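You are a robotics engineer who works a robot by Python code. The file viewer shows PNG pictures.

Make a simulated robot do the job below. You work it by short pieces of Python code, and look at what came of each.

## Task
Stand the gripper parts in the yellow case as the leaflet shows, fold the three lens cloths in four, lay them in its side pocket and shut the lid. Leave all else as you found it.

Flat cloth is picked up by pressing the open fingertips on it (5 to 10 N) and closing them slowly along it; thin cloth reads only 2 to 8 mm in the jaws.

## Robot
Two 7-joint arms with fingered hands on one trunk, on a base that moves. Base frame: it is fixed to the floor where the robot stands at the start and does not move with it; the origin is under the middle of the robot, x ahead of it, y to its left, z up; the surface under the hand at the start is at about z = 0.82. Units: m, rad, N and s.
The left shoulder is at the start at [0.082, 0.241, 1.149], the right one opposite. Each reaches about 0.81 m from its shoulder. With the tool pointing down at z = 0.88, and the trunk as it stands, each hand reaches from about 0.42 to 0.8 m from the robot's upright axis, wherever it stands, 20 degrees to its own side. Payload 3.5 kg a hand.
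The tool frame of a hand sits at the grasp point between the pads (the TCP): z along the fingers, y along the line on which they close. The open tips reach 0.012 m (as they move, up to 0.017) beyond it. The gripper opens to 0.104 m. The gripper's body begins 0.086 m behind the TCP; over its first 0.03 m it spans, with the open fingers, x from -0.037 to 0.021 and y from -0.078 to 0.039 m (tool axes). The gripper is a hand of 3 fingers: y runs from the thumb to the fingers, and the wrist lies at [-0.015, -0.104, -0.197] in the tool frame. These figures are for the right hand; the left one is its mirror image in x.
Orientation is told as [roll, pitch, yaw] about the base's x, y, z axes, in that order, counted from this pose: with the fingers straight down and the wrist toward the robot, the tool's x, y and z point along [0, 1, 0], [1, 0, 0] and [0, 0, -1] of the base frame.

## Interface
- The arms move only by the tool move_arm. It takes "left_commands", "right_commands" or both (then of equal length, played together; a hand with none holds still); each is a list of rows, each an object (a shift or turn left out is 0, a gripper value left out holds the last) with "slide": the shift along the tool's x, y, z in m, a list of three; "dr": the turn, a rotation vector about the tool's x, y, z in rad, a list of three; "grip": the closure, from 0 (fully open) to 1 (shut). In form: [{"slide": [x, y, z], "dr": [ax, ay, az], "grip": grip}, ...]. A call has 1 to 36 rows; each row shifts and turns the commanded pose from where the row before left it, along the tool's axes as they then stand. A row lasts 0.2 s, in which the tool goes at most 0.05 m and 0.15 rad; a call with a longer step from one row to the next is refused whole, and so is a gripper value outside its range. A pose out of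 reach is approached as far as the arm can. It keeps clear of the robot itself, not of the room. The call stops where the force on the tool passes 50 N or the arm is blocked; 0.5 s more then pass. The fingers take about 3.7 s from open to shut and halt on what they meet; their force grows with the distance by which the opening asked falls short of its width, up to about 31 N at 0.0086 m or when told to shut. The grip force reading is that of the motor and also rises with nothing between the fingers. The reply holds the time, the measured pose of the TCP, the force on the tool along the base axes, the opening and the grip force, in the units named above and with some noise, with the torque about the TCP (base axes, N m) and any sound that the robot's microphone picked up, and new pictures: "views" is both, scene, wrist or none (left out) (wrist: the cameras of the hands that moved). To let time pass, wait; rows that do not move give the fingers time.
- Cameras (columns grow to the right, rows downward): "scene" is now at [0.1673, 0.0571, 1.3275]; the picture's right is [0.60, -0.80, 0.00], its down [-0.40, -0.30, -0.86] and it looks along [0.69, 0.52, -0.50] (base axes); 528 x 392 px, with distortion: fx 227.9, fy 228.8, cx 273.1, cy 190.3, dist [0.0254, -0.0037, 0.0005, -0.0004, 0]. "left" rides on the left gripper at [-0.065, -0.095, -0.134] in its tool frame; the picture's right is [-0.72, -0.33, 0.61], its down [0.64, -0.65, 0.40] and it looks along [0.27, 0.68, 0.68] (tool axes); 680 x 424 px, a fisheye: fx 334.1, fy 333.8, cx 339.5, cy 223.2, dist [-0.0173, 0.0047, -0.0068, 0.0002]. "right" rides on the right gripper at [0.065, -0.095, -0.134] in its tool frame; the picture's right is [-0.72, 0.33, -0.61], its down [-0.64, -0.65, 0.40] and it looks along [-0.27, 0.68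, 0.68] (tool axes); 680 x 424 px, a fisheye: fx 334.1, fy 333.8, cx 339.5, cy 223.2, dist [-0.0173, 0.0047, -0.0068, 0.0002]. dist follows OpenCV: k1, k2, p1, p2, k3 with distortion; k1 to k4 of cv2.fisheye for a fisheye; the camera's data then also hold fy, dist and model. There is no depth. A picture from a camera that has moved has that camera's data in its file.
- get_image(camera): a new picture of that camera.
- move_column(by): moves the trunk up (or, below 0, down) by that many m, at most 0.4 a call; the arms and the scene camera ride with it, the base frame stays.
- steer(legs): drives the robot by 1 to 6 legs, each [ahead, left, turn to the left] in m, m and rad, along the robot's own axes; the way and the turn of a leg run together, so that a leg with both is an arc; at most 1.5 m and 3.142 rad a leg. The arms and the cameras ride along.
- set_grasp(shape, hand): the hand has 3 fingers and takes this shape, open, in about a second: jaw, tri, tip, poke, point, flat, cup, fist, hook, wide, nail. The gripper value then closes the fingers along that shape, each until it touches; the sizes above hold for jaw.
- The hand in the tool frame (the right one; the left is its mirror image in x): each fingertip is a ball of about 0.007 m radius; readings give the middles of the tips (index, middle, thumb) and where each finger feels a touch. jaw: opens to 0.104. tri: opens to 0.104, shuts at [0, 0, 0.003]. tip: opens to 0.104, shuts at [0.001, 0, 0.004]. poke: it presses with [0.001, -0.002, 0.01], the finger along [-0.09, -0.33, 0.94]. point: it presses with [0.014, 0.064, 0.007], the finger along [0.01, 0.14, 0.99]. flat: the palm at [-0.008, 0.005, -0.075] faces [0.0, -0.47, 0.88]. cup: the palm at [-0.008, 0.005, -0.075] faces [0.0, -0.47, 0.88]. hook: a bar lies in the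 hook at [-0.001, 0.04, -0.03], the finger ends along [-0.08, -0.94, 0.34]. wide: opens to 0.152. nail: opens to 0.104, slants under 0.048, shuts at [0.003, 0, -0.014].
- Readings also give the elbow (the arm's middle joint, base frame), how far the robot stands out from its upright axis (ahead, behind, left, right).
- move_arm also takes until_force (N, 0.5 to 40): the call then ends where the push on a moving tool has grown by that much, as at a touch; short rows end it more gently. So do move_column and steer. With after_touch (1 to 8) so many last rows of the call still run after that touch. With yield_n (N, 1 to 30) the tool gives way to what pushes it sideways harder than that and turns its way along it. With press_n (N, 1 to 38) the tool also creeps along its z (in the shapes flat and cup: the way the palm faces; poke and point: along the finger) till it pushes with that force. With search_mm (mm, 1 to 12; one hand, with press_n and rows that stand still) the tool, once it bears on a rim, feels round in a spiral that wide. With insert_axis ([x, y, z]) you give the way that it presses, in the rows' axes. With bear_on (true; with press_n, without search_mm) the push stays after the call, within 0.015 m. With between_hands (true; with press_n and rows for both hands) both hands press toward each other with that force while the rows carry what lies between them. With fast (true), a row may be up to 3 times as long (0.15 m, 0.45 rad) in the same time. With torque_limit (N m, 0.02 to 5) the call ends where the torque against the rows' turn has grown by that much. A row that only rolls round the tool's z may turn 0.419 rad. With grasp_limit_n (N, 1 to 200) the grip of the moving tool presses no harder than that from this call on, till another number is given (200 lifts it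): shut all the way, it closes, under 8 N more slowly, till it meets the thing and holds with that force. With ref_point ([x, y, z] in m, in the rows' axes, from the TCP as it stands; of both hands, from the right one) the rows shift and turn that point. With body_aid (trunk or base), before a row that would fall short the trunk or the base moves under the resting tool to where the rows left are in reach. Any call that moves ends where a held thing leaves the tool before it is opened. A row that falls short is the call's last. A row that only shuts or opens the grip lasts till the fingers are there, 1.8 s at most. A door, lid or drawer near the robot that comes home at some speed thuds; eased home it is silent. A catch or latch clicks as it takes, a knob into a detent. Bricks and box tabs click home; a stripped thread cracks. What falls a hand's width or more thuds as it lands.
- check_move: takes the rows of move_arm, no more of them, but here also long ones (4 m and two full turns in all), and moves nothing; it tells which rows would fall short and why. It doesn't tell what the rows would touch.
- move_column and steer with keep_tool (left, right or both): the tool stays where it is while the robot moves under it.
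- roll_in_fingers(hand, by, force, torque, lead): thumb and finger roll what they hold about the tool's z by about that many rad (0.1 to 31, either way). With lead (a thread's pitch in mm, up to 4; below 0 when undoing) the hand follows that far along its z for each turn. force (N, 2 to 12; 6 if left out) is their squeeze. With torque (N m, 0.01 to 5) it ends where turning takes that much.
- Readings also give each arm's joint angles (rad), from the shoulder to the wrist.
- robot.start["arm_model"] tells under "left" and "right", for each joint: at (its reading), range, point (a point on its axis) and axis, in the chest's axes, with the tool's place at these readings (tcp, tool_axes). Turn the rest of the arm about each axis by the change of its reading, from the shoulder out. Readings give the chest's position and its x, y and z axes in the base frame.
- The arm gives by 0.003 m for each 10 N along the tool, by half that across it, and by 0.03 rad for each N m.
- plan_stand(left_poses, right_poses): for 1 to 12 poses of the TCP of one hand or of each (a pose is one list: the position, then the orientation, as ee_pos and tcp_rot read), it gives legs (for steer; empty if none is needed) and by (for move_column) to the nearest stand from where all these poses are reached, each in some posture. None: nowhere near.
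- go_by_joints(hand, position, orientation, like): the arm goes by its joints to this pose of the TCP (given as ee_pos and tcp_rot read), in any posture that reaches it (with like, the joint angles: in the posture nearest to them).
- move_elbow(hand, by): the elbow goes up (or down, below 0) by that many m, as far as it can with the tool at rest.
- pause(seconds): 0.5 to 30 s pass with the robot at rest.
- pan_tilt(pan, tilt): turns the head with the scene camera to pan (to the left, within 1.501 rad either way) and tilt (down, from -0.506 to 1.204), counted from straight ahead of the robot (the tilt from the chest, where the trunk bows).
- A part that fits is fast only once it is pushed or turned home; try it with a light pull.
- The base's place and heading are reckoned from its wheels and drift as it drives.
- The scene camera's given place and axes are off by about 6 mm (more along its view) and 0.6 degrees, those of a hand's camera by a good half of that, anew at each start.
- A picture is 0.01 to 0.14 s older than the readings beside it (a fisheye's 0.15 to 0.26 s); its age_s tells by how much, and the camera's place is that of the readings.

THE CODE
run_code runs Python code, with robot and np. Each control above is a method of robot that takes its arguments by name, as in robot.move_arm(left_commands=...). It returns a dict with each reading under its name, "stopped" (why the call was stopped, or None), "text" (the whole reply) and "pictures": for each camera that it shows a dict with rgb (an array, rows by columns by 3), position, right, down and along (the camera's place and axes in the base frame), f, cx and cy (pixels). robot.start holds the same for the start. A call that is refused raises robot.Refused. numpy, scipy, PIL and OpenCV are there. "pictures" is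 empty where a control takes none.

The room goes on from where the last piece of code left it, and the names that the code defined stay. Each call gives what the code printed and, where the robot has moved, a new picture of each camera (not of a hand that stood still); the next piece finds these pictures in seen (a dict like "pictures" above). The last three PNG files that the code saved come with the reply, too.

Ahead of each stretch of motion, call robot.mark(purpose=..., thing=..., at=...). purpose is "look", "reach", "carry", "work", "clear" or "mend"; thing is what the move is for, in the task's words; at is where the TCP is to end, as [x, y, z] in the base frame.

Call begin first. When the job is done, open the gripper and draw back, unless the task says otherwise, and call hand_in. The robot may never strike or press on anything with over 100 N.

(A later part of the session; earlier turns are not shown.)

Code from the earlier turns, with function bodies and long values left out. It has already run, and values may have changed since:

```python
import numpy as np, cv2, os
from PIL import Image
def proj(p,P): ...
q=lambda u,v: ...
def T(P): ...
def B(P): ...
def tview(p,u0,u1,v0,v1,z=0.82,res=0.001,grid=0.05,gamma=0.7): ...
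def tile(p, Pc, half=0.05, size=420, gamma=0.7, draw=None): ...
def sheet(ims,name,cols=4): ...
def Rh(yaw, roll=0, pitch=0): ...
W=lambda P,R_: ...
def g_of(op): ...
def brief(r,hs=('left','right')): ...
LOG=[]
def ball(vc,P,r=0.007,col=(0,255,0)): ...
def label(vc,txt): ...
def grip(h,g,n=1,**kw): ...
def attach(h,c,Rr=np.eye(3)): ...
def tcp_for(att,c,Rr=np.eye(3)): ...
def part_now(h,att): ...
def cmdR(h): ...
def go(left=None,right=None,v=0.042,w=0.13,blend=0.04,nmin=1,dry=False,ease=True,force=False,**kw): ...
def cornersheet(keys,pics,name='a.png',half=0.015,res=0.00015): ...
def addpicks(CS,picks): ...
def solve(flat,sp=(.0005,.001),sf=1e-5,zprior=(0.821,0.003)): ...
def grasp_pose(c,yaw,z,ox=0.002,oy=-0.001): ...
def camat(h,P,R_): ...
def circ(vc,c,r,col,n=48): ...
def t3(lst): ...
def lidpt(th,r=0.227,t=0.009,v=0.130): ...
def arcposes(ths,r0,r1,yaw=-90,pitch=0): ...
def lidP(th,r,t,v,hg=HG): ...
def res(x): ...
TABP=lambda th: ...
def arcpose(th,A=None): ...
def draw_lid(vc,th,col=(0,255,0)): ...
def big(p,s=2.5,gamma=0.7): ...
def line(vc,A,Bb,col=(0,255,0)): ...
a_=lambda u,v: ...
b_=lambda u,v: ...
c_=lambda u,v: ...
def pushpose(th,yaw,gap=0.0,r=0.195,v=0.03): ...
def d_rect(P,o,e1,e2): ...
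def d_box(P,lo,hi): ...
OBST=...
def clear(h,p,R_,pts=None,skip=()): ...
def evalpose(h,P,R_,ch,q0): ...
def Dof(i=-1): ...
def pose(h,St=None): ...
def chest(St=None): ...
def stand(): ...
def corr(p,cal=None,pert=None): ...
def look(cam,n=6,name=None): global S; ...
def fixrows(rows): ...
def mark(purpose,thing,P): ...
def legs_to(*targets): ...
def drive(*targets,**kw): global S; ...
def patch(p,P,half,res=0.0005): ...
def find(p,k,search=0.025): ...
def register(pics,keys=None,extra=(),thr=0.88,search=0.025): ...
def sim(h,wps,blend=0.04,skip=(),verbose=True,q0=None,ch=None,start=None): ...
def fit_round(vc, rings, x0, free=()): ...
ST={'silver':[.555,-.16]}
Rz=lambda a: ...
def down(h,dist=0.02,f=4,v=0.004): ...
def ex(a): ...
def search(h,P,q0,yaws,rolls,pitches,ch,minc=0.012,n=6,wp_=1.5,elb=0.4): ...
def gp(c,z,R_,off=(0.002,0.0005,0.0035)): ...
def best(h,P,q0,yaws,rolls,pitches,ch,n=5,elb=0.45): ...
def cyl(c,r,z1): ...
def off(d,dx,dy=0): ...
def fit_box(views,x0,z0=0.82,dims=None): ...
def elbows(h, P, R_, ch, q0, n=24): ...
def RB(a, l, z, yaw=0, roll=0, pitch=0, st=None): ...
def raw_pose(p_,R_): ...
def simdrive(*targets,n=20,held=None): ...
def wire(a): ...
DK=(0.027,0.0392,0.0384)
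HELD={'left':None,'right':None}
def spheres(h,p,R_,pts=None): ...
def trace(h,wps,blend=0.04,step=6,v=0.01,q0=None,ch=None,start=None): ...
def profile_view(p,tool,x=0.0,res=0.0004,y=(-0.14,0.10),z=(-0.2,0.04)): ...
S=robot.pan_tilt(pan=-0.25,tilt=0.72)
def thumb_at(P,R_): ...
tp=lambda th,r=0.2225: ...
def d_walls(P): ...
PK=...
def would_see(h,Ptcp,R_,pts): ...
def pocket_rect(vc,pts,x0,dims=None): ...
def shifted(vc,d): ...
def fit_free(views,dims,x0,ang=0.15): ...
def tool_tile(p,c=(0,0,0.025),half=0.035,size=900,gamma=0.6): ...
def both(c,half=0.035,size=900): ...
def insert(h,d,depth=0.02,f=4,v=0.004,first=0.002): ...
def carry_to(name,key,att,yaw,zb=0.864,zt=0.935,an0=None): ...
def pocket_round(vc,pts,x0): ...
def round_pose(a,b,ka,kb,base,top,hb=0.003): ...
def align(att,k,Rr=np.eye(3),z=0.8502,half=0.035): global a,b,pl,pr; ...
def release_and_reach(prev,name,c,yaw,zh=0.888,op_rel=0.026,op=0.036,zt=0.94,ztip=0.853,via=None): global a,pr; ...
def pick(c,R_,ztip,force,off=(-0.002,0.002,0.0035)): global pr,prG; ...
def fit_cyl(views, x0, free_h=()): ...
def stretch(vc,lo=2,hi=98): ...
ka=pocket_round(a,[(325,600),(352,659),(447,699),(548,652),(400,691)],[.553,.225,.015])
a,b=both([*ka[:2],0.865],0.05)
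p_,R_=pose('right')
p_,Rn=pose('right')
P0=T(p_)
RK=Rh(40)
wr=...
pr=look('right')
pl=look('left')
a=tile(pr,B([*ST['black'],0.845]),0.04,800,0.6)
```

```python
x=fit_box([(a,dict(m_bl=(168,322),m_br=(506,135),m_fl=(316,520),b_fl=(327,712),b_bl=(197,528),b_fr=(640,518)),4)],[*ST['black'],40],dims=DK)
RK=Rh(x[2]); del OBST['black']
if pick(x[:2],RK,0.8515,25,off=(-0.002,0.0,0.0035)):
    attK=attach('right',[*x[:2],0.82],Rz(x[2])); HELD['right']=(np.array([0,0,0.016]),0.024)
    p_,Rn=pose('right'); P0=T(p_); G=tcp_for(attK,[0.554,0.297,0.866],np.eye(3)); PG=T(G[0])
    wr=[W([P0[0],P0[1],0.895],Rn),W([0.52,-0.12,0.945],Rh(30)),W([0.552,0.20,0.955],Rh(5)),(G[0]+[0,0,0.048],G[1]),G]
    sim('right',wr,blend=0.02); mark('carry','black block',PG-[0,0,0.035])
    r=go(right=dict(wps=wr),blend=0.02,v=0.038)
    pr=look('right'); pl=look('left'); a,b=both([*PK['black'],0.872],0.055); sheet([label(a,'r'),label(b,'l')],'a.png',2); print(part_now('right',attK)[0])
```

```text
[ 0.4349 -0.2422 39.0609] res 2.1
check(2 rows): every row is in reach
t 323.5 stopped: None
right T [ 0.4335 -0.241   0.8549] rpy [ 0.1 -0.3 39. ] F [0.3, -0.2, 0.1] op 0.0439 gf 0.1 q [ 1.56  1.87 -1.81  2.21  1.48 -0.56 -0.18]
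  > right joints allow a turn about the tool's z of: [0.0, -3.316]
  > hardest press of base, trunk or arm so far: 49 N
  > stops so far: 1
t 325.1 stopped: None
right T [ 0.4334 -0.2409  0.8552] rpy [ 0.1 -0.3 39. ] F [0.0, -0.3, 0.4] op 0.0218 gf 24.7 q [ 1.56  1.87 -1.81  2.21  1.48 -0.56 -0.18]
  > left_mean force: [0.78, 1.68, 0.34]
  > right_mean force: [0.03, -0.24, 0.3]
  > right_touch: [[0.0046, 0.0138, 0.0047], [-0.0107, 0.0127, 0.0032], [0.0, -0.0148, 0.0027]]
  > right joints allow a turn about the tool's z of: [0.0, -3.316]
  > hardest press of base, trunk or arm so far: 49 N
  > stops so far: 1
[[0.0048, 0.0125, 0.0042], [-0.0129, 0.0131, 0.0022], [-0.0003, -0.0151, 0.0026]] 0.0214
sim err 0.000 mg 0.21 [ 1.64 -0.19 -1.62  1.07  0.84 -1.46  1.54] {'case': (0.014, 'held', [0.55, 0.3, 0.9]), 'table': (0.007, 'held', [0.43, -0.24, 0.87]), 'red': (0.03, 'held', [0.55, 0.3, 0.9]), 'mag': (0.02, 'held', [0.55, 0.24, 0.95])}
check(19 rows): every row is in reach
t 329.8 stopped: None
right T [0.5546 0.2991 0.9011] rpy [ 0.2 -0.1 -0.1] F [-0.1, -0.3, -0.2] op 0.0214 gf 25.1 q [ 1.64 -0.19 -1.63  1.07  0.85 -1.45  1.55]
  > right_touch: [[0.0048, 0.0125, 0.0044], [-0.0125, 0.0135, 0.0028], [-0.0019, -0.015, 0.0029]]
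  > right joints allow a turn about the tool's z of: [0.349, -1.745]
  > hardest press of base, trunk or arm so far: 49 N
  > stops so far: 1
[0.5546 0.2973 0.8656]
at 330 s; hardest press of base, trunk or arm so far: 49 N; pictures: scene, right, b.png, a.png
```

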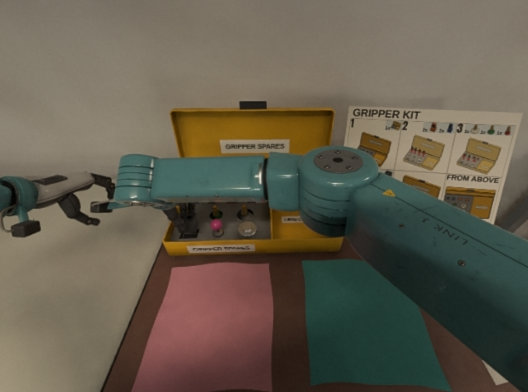

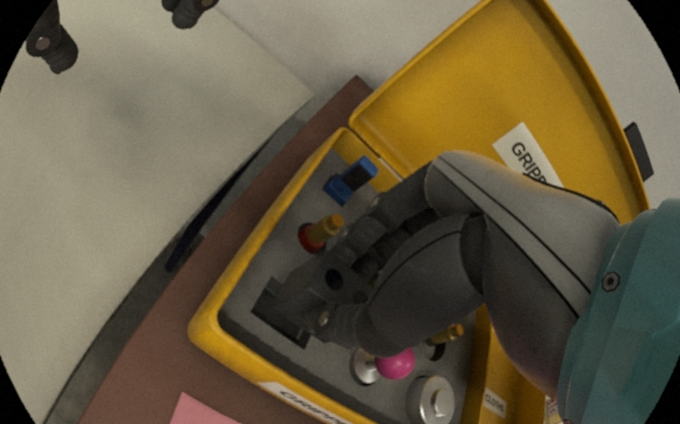

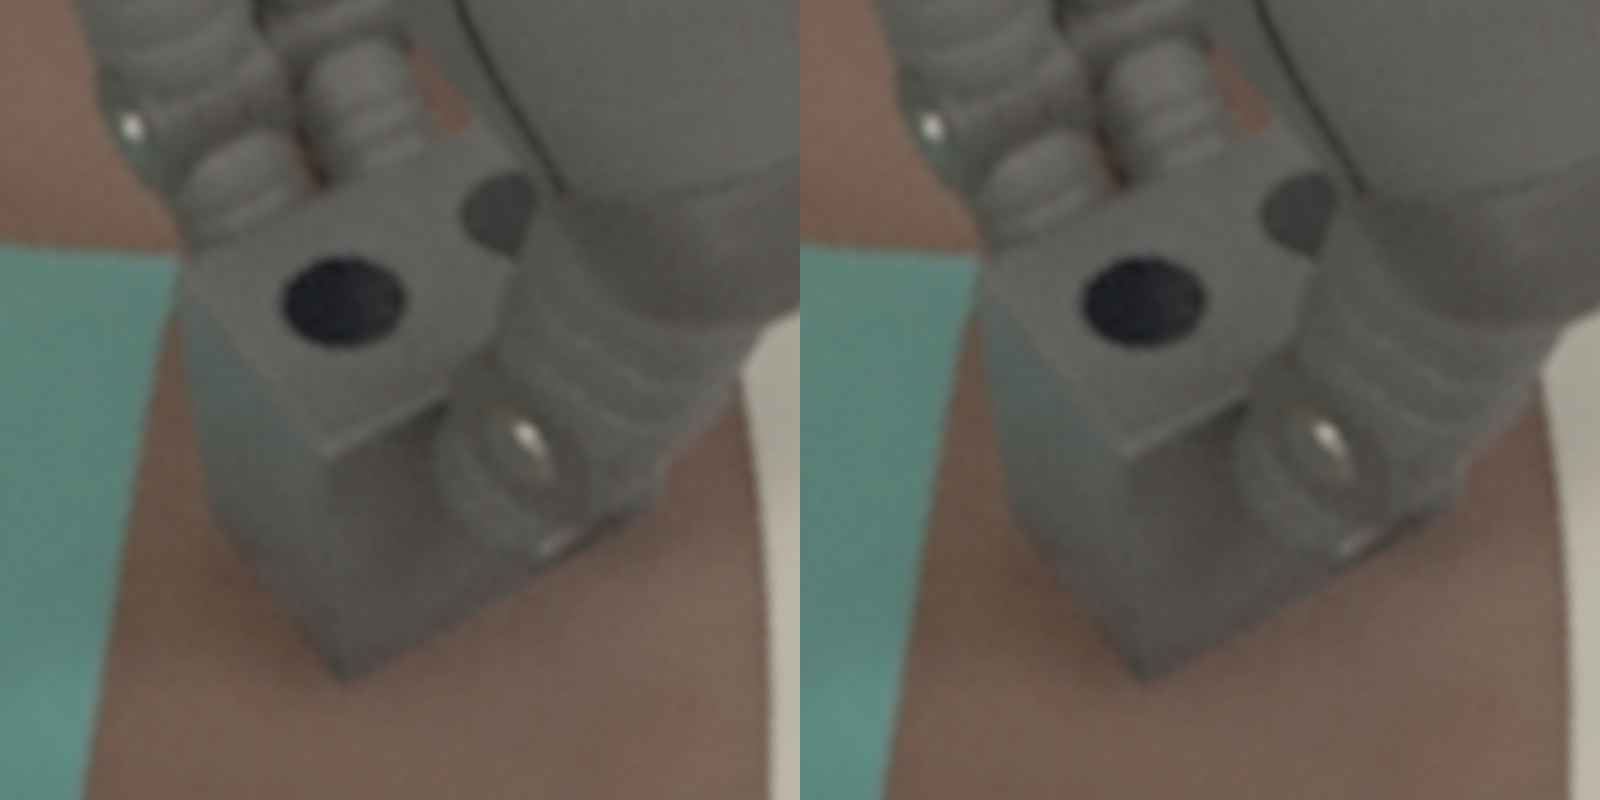

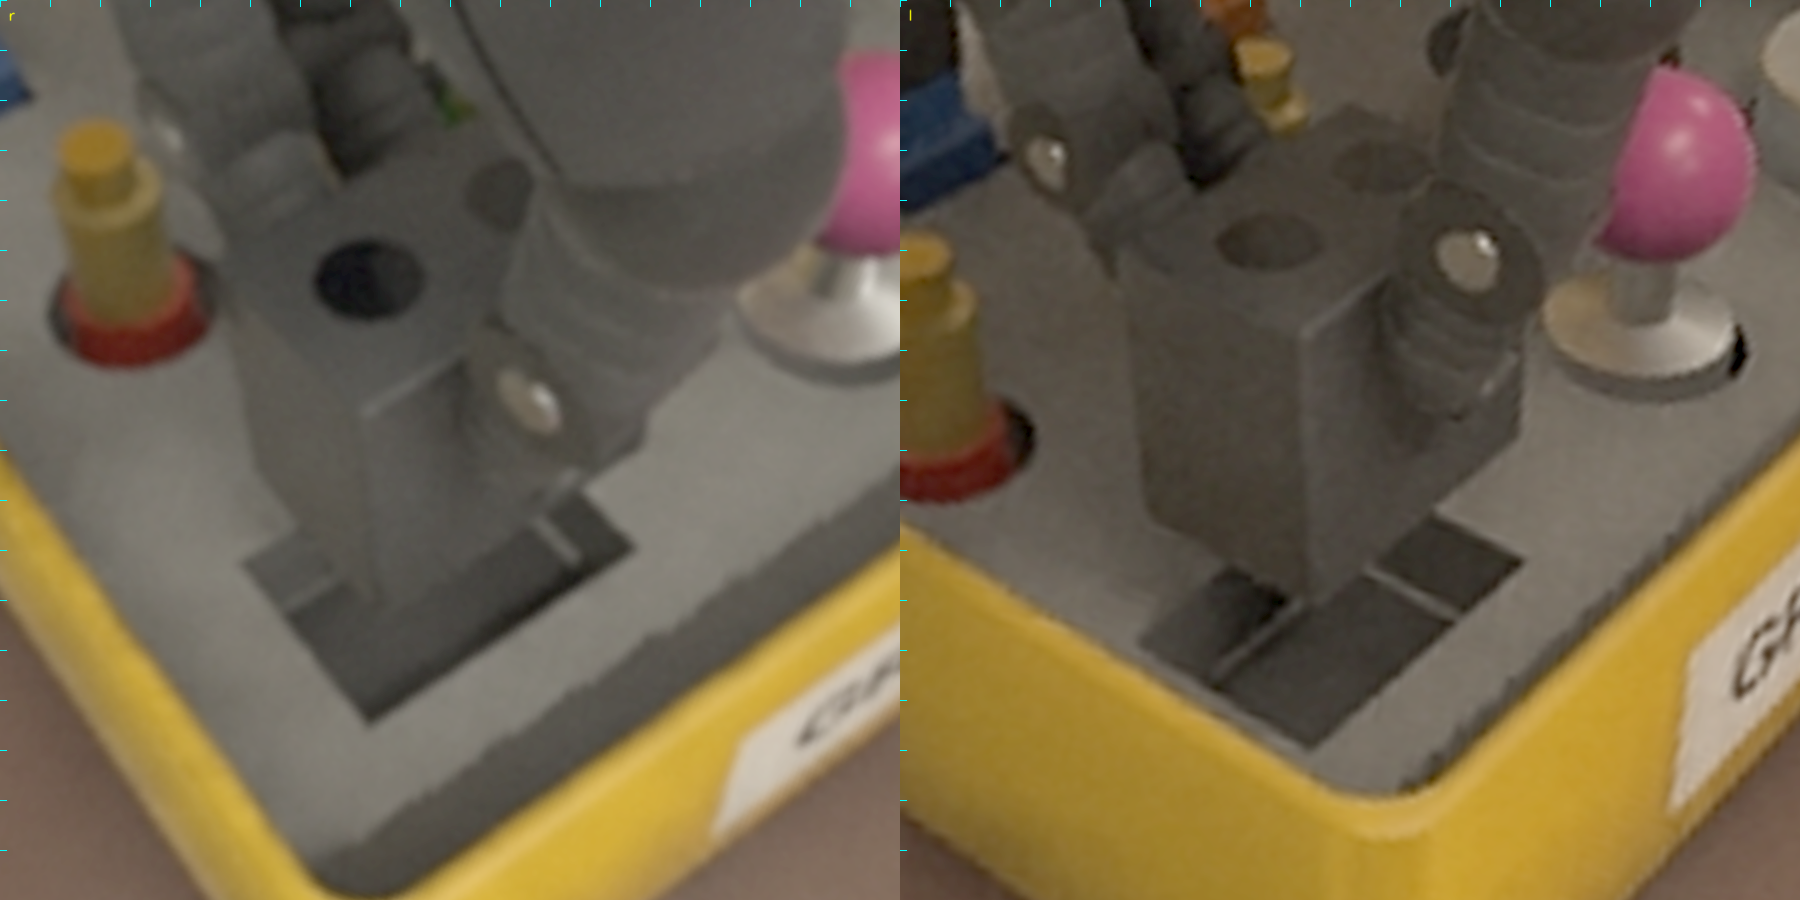

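```python
ka=pocket_rect(a,dict(bl=(242,562),fl=(368,726),fr=(637,548)),[.552,.296,0,.029,.043])
kb=pocket_rect(b,dict(bl=(236,643),fl=(409,752),fr=(626,563)),[.552,.296,0,.029,.043])
b2=shifted(b,ka[:2]-kb[:2]); DKm=(DK[0],DK[1],DK[0],DK[1],DK[2],DK[2])
va=(a,dict(m_fl=(365,414),b_fl=(377,608),b_bl=(254,472),b_fr=(645,443),m_bl=(220,243)),4)
vb=(b2,dict(m_bl=(213,250),m_fl=(405,335),m_br=(449,102),b_bl=(245,517),b_fl=(412,600),b_fr=(620,433)),4)
c,Rr=fit_free([va,vb],DKm,np.array([.554,.297,.866,0,0,0]))
attK=attach('right',c,Rr); d=align(attK,ka,Rz((ka[2]+kb[2])/2),half=0.036,z=0.8505)
```

```text
pocket [ 0.5531  0.2968 -0.1914  0.0299  0.0442] res 0.1
pocket [ 0.5531  0.2976 -0.5078  0.029   0.0439] res 0.05
base centre [0.5547 0.2944 0.8665] rot deg [-0.7  1.4 -0.1] maxres 2.4
check(2 rows): every row is in reach
t 331.3 stopped: None
right T [0.5521 0.3008 0.8844] rpy [ 0.6 -1.6 -0.1] F [-0.6, -0.2, -0.6] op 0.0214 gf 25.2 q [ 1.59 -0.19 -1.62  1.08  0.77 -1.45  1.57]
  > right_touch: [[0.0047, 0.0133, 0.0035], [-0.0118, 0.0129, 0.0029], [-0.0011, -0.0148, 0.0027]]
  > right joints allow a turn about the tool's z of: [0.349, -1.92]
  > hardest press of base, trunk or arm so far: 49 N
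  > stops so far: 1
part [0.5533 0.296  0.85  ] to go [-0.0002  0.0007]
at 332 s; hardest press of base, trunk or arm so far: 49 N; pictures: scene, right, a.png
```

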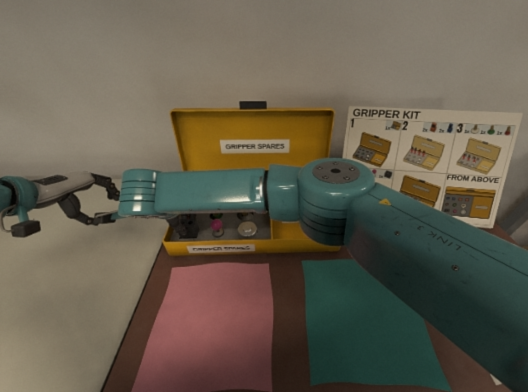

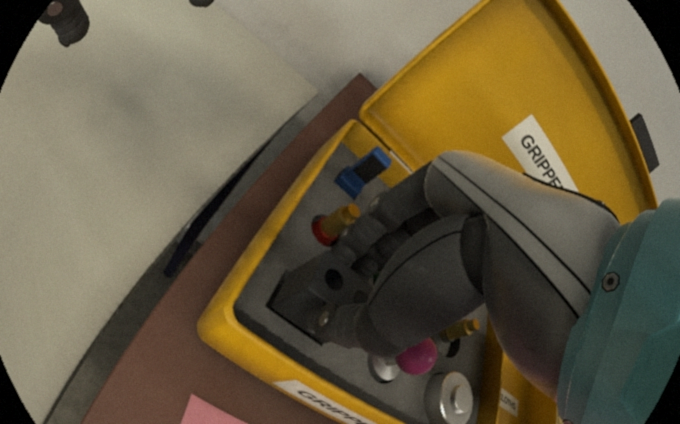

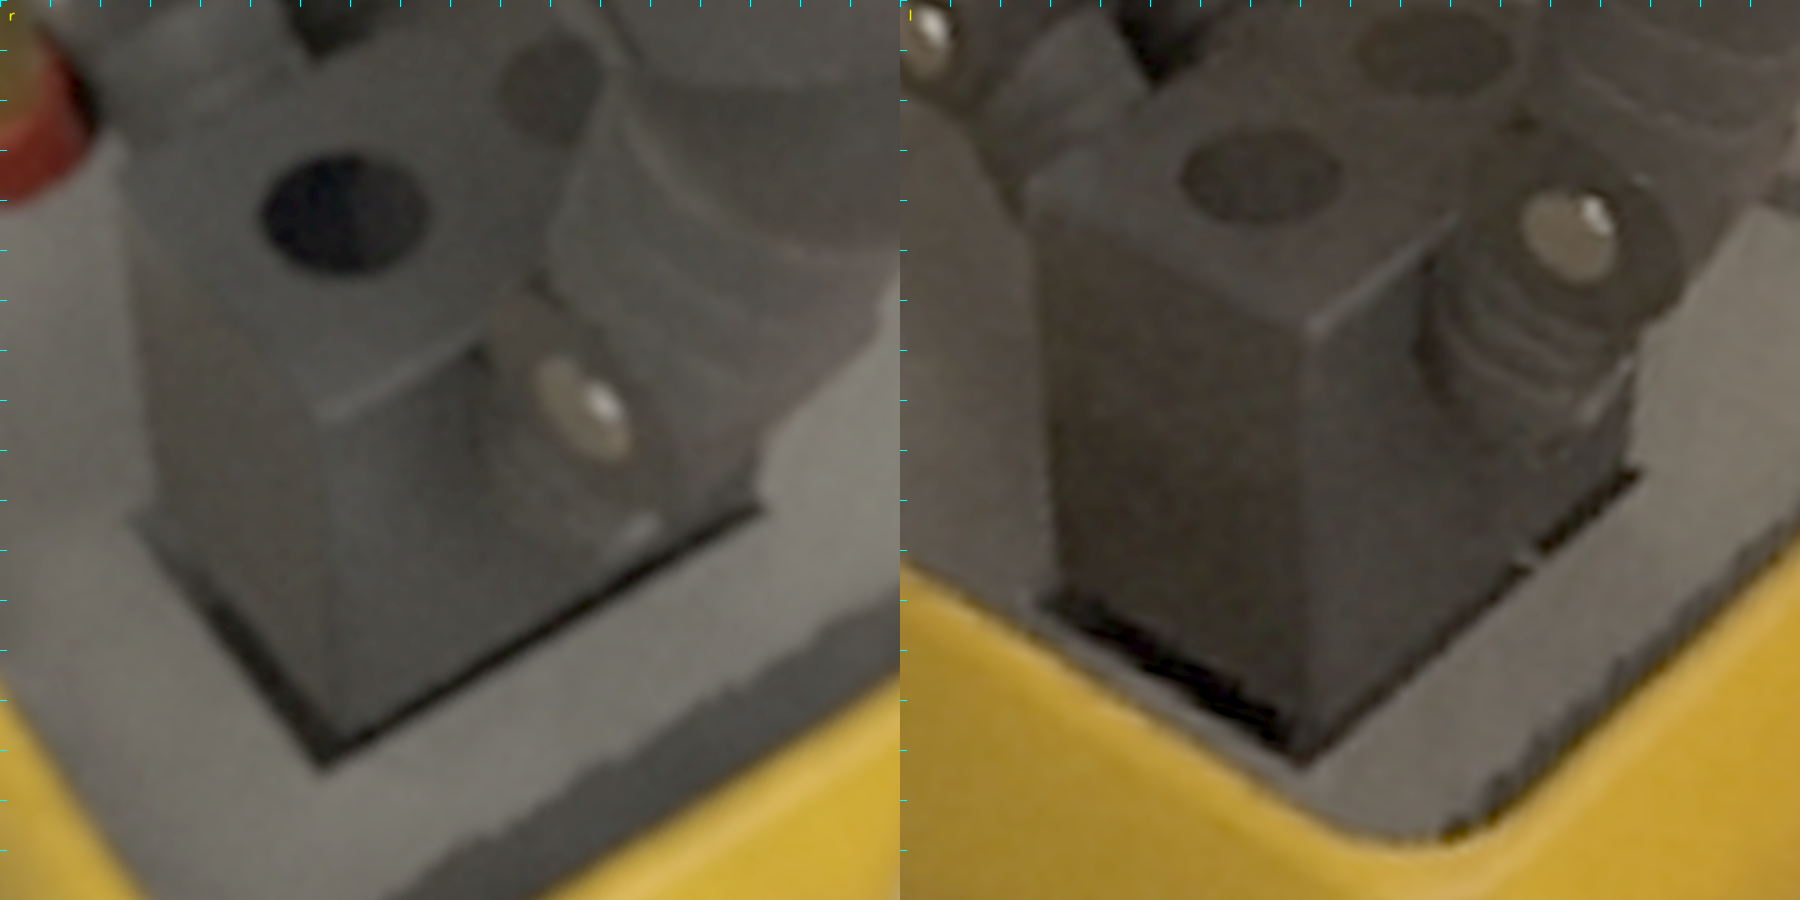

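```python
import inspect
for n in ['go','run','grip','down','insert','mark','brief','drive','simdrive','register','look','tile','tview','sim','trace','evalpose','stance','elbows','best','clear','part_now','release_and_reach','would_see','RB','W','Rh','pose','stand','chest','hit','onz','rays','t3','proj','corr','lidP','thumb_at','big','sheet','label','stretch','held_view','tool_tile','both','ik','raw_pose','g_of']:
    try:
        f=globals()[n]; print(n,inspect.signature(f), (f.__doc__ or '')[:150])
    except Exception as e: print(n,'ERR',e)
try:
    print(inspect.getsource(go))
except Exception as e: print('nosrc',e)
print(part_now('right',attK))
print(S['text'][:1500])
```

```text
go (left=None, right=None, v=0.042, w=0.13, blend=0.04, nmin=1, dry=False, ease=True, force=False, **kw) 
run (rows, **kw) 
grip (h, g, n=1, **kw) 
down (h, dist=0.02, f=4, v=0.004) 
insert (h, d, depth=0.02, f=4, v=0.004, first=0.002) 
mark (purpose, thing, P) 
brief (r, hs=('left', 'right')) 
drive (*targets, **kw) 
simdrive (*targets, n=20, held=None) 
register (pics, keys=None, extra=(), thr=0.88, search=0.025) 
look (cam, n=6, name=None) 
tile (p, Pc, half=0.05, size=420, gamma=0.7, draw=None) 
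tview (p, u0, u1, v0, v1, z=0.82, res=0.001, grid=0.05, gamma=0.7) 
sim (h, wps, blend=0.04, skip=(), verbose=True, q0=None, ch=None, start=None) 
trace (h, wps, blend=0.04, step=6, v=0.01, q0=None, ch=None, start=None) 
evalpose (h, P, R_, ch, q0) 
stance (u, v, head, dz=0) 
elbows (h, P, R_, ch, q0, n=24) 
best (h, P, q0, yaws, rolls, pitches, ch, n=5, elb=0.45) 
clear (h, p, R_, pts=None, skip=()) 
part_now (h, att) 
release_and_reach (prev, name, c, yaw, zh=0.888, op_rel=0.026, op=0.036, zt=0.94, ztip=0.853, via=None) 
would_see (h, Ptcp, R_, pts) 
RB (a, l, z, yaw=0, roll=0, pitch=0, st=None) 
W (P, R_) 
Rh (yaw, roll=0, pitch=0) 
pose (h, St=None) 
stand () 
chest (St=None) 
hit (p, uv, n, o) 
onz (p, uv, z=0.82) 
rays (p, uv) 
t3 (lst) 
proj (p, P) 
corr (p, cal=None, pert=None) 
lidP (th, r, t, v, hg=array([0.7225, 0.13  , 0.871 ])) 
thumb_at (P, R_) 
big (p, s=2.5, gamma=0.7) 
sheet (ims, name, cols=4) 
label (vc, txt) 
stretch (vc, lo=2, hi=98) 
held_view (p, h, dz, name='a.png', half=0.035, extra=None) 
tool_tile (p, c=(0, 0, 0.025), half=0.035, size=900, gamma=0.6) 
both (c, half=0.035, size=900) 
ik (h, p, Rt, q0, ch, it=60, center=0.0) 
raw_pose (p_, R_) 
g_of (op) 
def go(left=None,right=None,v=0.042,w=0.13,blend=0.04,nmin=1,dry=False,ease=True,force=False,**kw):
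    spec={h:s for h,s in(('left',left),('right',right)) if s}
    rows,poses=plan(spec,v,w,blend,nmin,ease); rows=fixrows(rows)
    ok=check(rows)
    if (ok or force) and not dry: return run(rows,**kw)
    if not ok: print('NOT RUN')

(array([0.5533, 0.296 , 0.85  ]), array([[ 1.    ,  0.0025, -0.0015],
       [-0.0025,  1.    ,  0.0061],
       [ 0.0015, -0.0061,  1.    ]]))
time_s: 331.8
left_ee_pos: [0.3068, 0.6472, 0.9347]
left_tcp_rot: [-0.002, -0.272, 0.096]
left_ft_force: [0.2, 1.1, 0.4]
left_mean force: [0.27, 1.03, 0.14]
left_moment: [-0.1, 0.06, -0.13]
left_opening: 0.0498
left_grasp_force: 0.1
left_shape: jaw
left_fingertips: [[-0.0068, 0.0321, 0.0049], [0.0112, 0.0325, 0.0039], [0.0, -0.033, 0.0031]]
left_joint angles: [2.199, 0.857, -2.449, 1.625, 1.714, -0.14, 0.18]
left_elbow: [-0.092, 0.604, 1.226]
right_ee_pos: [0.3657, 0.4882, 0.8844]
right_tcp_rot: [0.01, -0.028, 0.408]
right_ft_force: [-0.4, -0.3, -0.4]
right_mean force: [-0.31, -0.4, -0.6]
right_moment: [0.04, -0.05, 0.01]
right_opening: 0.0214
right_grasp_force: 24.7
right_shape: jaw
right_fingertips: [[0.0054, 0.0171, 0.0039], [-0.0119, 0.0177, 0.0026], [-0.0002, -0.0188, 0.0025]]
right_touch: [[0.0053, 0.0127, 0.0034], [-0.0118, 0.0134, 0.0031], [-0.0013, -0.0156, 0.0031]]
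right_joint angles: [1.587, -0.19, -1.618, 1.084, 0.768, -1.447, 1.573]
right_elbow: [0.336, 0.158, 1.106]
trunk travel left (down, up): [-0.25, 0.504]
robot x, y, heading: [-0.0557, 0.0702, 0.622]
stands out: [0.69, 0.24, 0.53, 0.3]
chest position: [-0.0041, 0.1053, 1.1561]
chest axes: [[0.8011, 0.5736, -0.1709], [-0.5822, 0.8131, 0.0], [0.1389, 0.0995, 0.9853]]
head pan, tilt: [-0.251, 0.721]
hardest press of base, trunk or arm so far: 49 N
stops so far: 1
at 332 s; hardest press of base, trunk or arm so far: 49 N; pictures: none, as the robot has not moved
```

```python
mark('carry','black gripper part',[0.5523,0.3014,0.866])
r=insert('right',(0.0002,0.0006),0.0200,f=4)
print(part_now('right',attK))
```

```text
check(6 rows): every row is in reach
t 333.3 stopped: None
right T [0.5522 0.3022 0.8669] rpy [ 0.7 -1.6 -0.1] F [0.3, -0.3, 3.5] op 0.0214 gf 25.3 q [ 1.55 -0.2  -1.63  1.05  0.74 -1.42  1.58]
  > right_touch: [[0.005, 0.0134, 0.0035], [-0.0114, 0.0128, 0.0031], [-0.0007, -0.0159, 0.002]]
  > right joints allow a turn about the tool's z of: [0.349, -1.745]
  > hardest press of base, trunk or arm so far: 49 N
  > stops so far: 1
(array([0.5534, 0.2977, 0.8325]), array([[ 1.    ,  0.0024, -0.0015],
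       [-0.0024,  1.    ,  0.0041],
       [ 0.0015, -0.0041,  1.    ]]))
at 333 s; hardest press of base, trunk or arm so far: 49 N; pictures: scene, right
```

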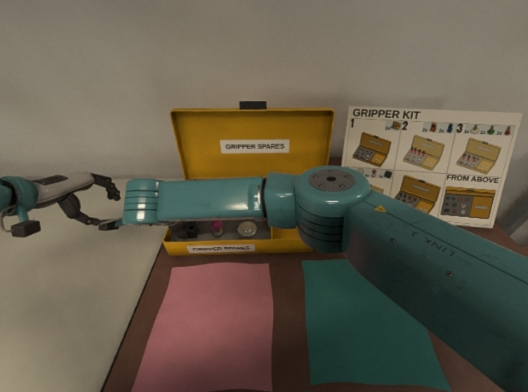

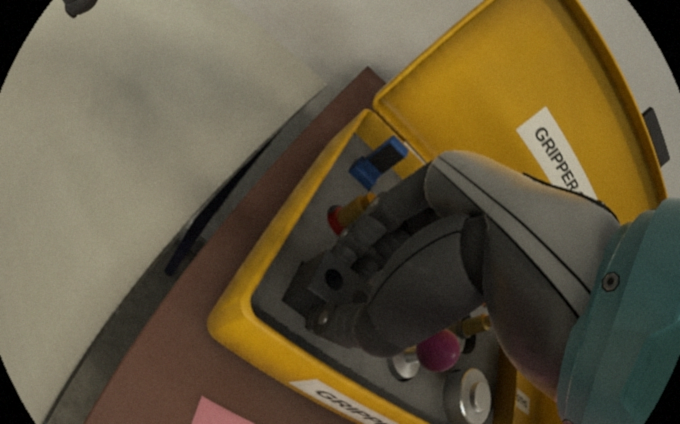

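```python
pr=look('right'); pl=look('left')
print(S['right_mean force'])
both(np.array([0.5534,0.2977,0.85]),0.04,800)
```

```text
[0.18, -0.49, 3.84]
at 334 s; hardest press of base, trunk or arm so far: 49 N; pictures: scene
```

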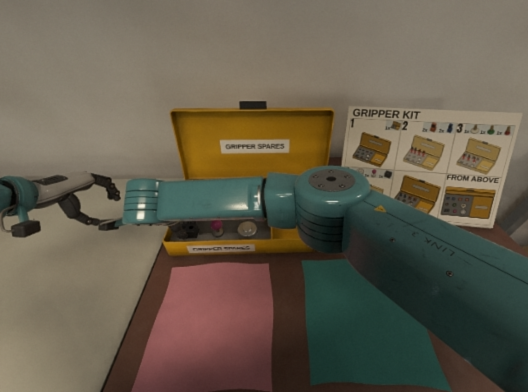

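```python
a,b=both(np.array([0.5534,0.2977,0.85]),0.04,800)
sheet([a,b],'a.png',2)
```

```text
at 334 s; hardest press of base, trunk or arm so far: 49 N; pictures: a.png
```

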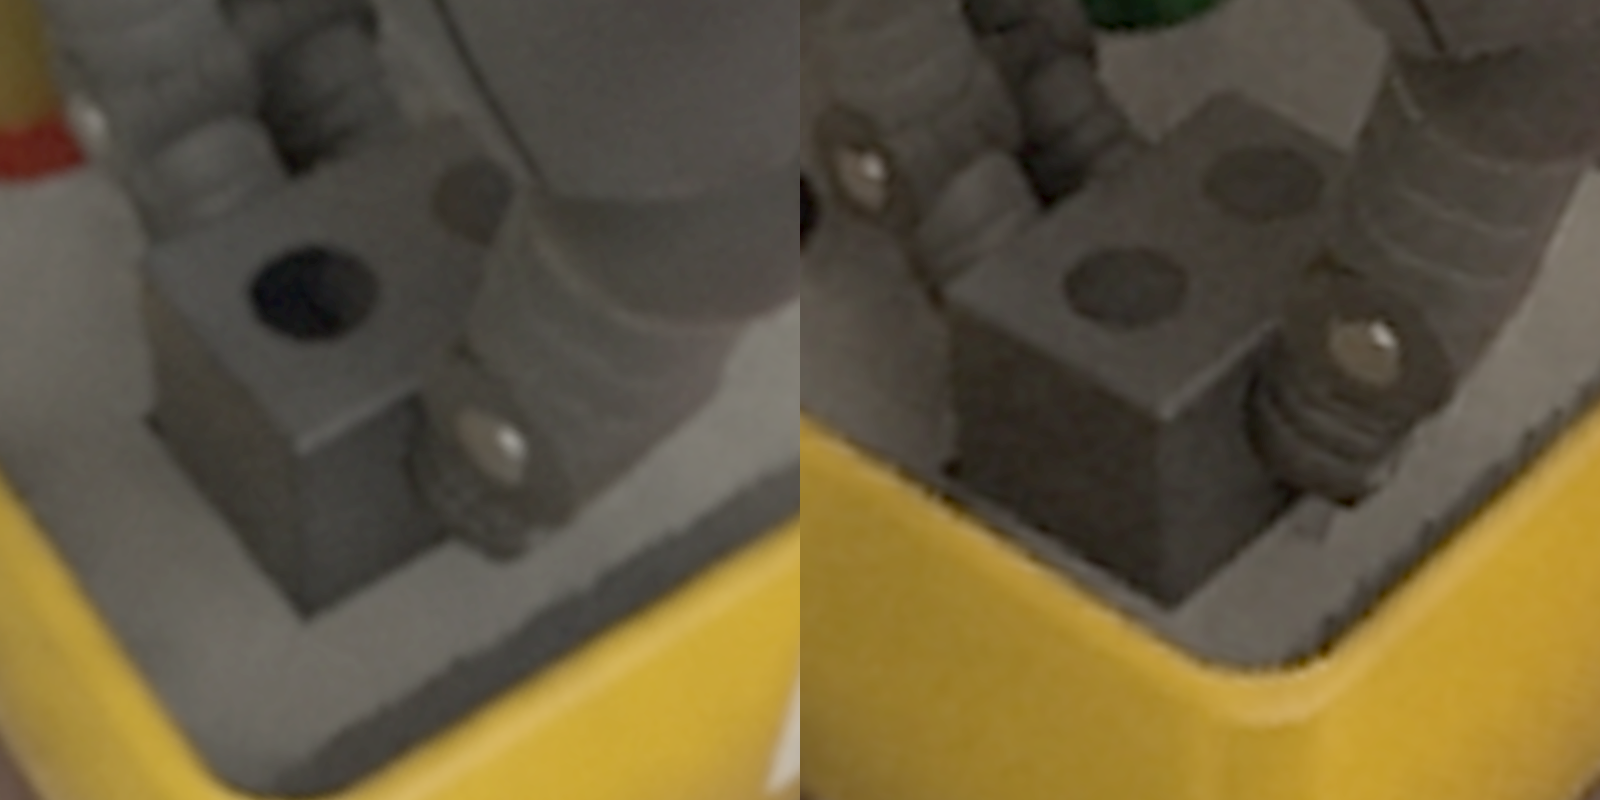

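```python
mark('clear','black gripper part',[0.5522,0.3022,0.94])
grip('right',g_of(0.032)); 
print(S['right_opening'],S.get('right_touch'))
```

```text
t 335.1 stopped: None
right T [0.5521 0.3021 0.8652] rpy [ 0.6 -1.6 -0.1] F [0.3, -0.3, 0.7] op 0.0319 gf 0.1 q [ 1.55 -0.2  -1.64  1.05  0.74 -1.42  1.58]
  > left_mean force: [0.28, 1.02, 0.16]
  > right_mean force: [0.23, -0.28, 2.04]
  > right joints allow a turn about the tool's z of: [0.349, -1.745]
  > hardest press of base, trunk or arm so far: 49 N
  > stops so far: 1
0.0319 None
at 335 s; hardest press of base, trunk or arm so far: 49 N; pictures: scene, right
```

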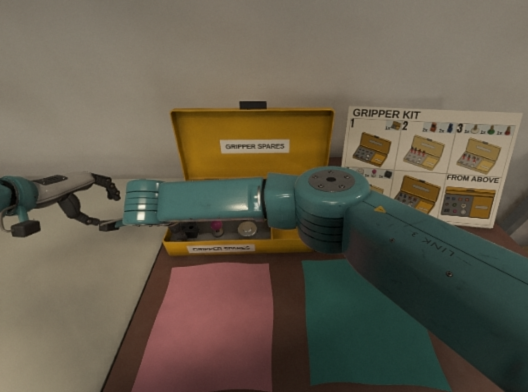

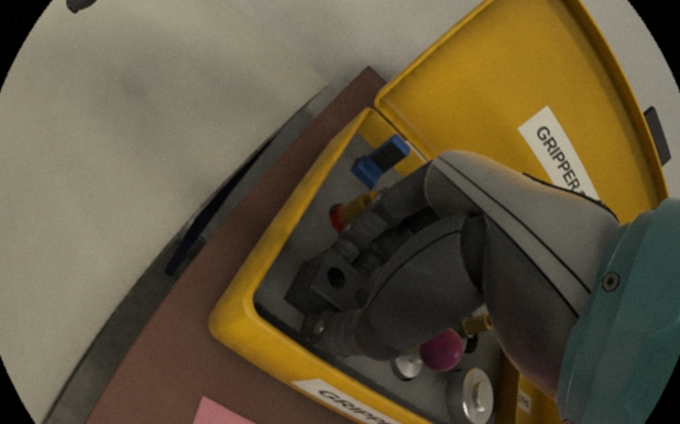

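```python
HELD['right']=None
p_,Rn=pose('right'); P0=T(p_)
Pe,Re=RB(0.56,-0.10,0.945,yaw=12)
print(Pe)
wr=[W([P0[0]+0.001,P0[1],P0[2]+0.045],Rn),W([P0[0],P0[1]-0.01,0.945],Rn),W(Pe,Re)]
sim('right',wr,blend=0.025)
mark('clear','black gripper part',Pe)
r=go(right=dict(wps=wr),blend=0.025)
print(T(np.array(S['right_elbow'])))
pl=look('left'); ps=look('scene')
sheet([tile(pl,B([0.61,0.21,0.855]),0.14,900,0.6),tile(ps,B([0.61,0.21,0.855]),0.14,900,0.6)],'a.png',2)
```

```text
[0.5676 0.1053 0.945 ]
sim err 0.000 mg 0.20 [ 1.67  0.61 -1.51  1.86  0.95 -1.29  1.11] {'case': (0.009, 'thumb', [0.55, 0.3, 0.88]), 'red': (0.027, 'finger', [0.55, 0.3, 0.88])}
check(8 rows): every row is in reach
t 337.1 stopped: None
right T [0.5679 0.1046 0.9446] rpy [ 0.3 -0.2 24. ] F [-0.2, 0.1, 0.0] op 0.0321 gf 0.0 q [ 1.66  0.61 -1.51  1.86  0.94 -1.28  1.12]
  > right joints allow a turn about the tool's z of: [2.443, -2.269]
  > hardest press of base, trunk or arm so far: 49 N
  > stops so far: 1
[ 0.399  -0.2198  1.134 ]
at 338 s; hardest press of base, trunk or arm so far: 49 N; pictures: scene, right, a.png
```

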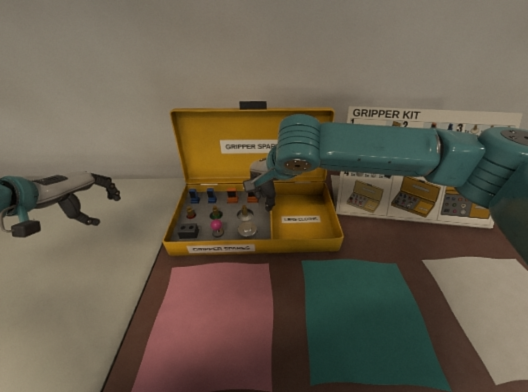

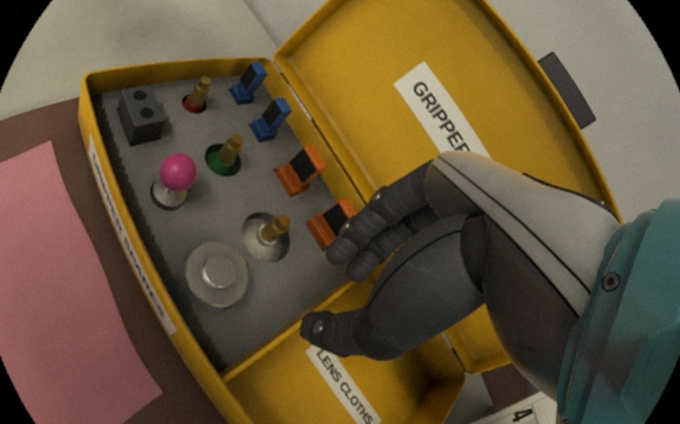

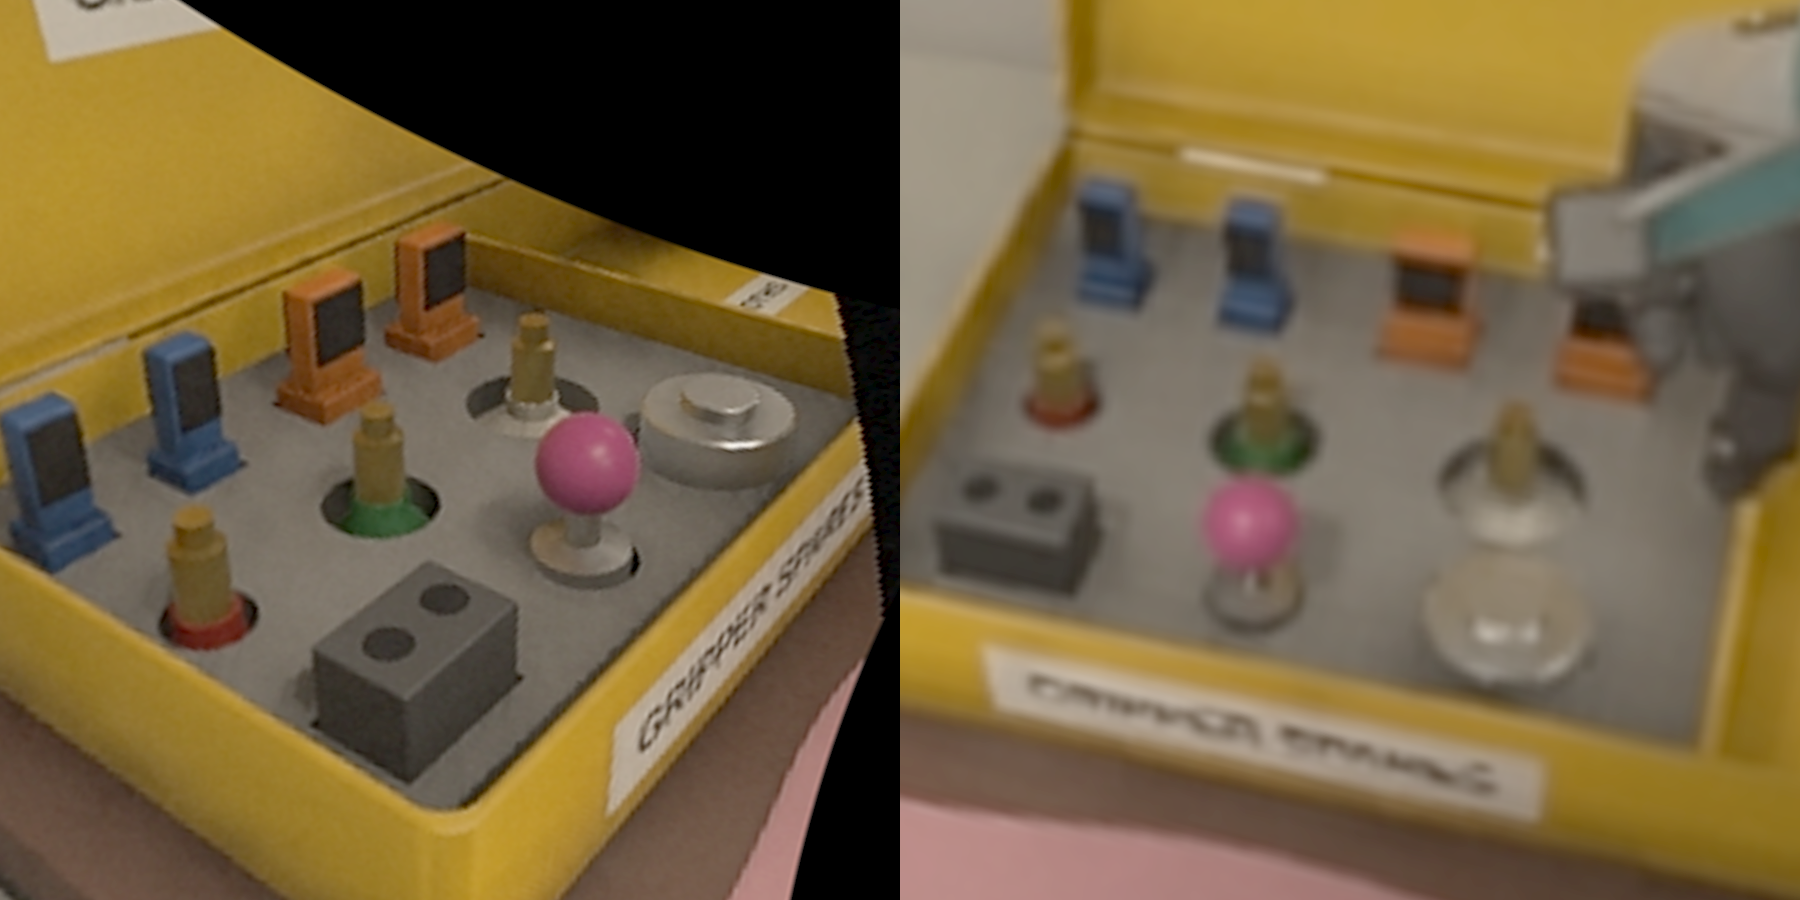

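```python
import os
print([f for f in os.listdir('.') if f.endswith('.png')][:60])
LT,RTp,RBp,LBp=np.array([.7826,-.1268,1.0836]),np.array([.716,-.5387,1.0835]),np.array([.5696,-.5166,.827]),np.array([.636,-.105,.827])
def leafview(p,a0=0,a1=1,b0=0,b1=1,w=1000):
    h=int(w*(b1-b0)*0.296/((a1-a0)*0.417))
    a,b=np.meshgrid(np.linspace(a0,a1,w),np.linspace(b0,b1,h))
    P=LT+a[...,None]*(RTp-LT)+b[...,None]*(LBp-LT)
    uv=proj(p,np.array([B(x) for x in [P[0,0],P[0,-1],P[-1,0]]]))
    Pb=B(P[0,0])+((a-a0)/(a1-a0))[...,None]*(B(P[0,-1])-B(P[0,0]))+((b-b0)/(b1-b0))[...,None]*(B(P[-1,0])-B(P[0,0]))
    uv=proj(p,Pb.reshape(-1,3)).reshape(h,w,2).astype(np.float32)
    im=cv2.remap(np.asarray(p['rgb']).astype(np.float32),uv[...,0],uv[...,1],cv2.INTER_CUBIC)
    return (255*np.clip(im/max(np.percentile(im,99),1),0,1)**0.9).astype(np.uint8)
c=LT+0.5*(RTp-LT)+0.75*(LBp-LT)
res=[]
for i,p in enumerate(LOG):
    pc=corr(p); d=B(c)-pc['position']; 
    if d@pc['along']>0.3*np.linalg.norm(d):
        uv=proj(pc,B(c)[None])[0]; H,Wd=pc['rgb'].shape[:2]
        if 30<uv[0]<Wd-30 and 30<uv[1]<H-30: res.append((round(pc['f']/np.linalg.norm(d)),i,p['cam']))
print(sorted(res)[::-1][:20])
```

```text
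['left0.png', 'a.png', 'c.png', 's2.png', 's1.png', 'right0.png', 'scene0.png', 't2.png', 't1.png', 'b.png']
[(1631, 97, 'right'), (1518, 106, 'right'), (1433, 104, 'right'), (1368, 43, 'left'), (1368, 41, 'left'), (1338, 90, 'right'), (1296, 2, 'left'), (1294, 3, 'left'), (1291, 48, 'left'), (1287, 40, 'left'), (1283, 89, 'right'), (1279, 47, 'left'), (1267, 57, 'left'), (1263, 55, 'left'), (1231, 124, 'right'), (1210, 54, 'left'), (1210, 52, 'left'), (1153, 37, 'left'), (1130, 122, 'right'), (1099, 113, 'right')]
at 338 s; hardest press of base, trunk or arm so far: 49 N; pictures: none, as the robot has not moved
```

```python
ims=[leafview(corr(LOG[i]),w=950) for i in (2,3,43,97)]
sheet(ims,'a.png',2)
tv=tview(ps,0.2,0.56,-0.56,0.40,0.821,0.0006)
print(type(tv))
(tv if hasattr(tv,'save') else Image.fromarray(tv)).save('b.png')
```

```text
<class 'numpy.ndarray'>
at 338 s; hardest press of base, trunk or arm so far: 49 N; pictures: a.png, b.png
```

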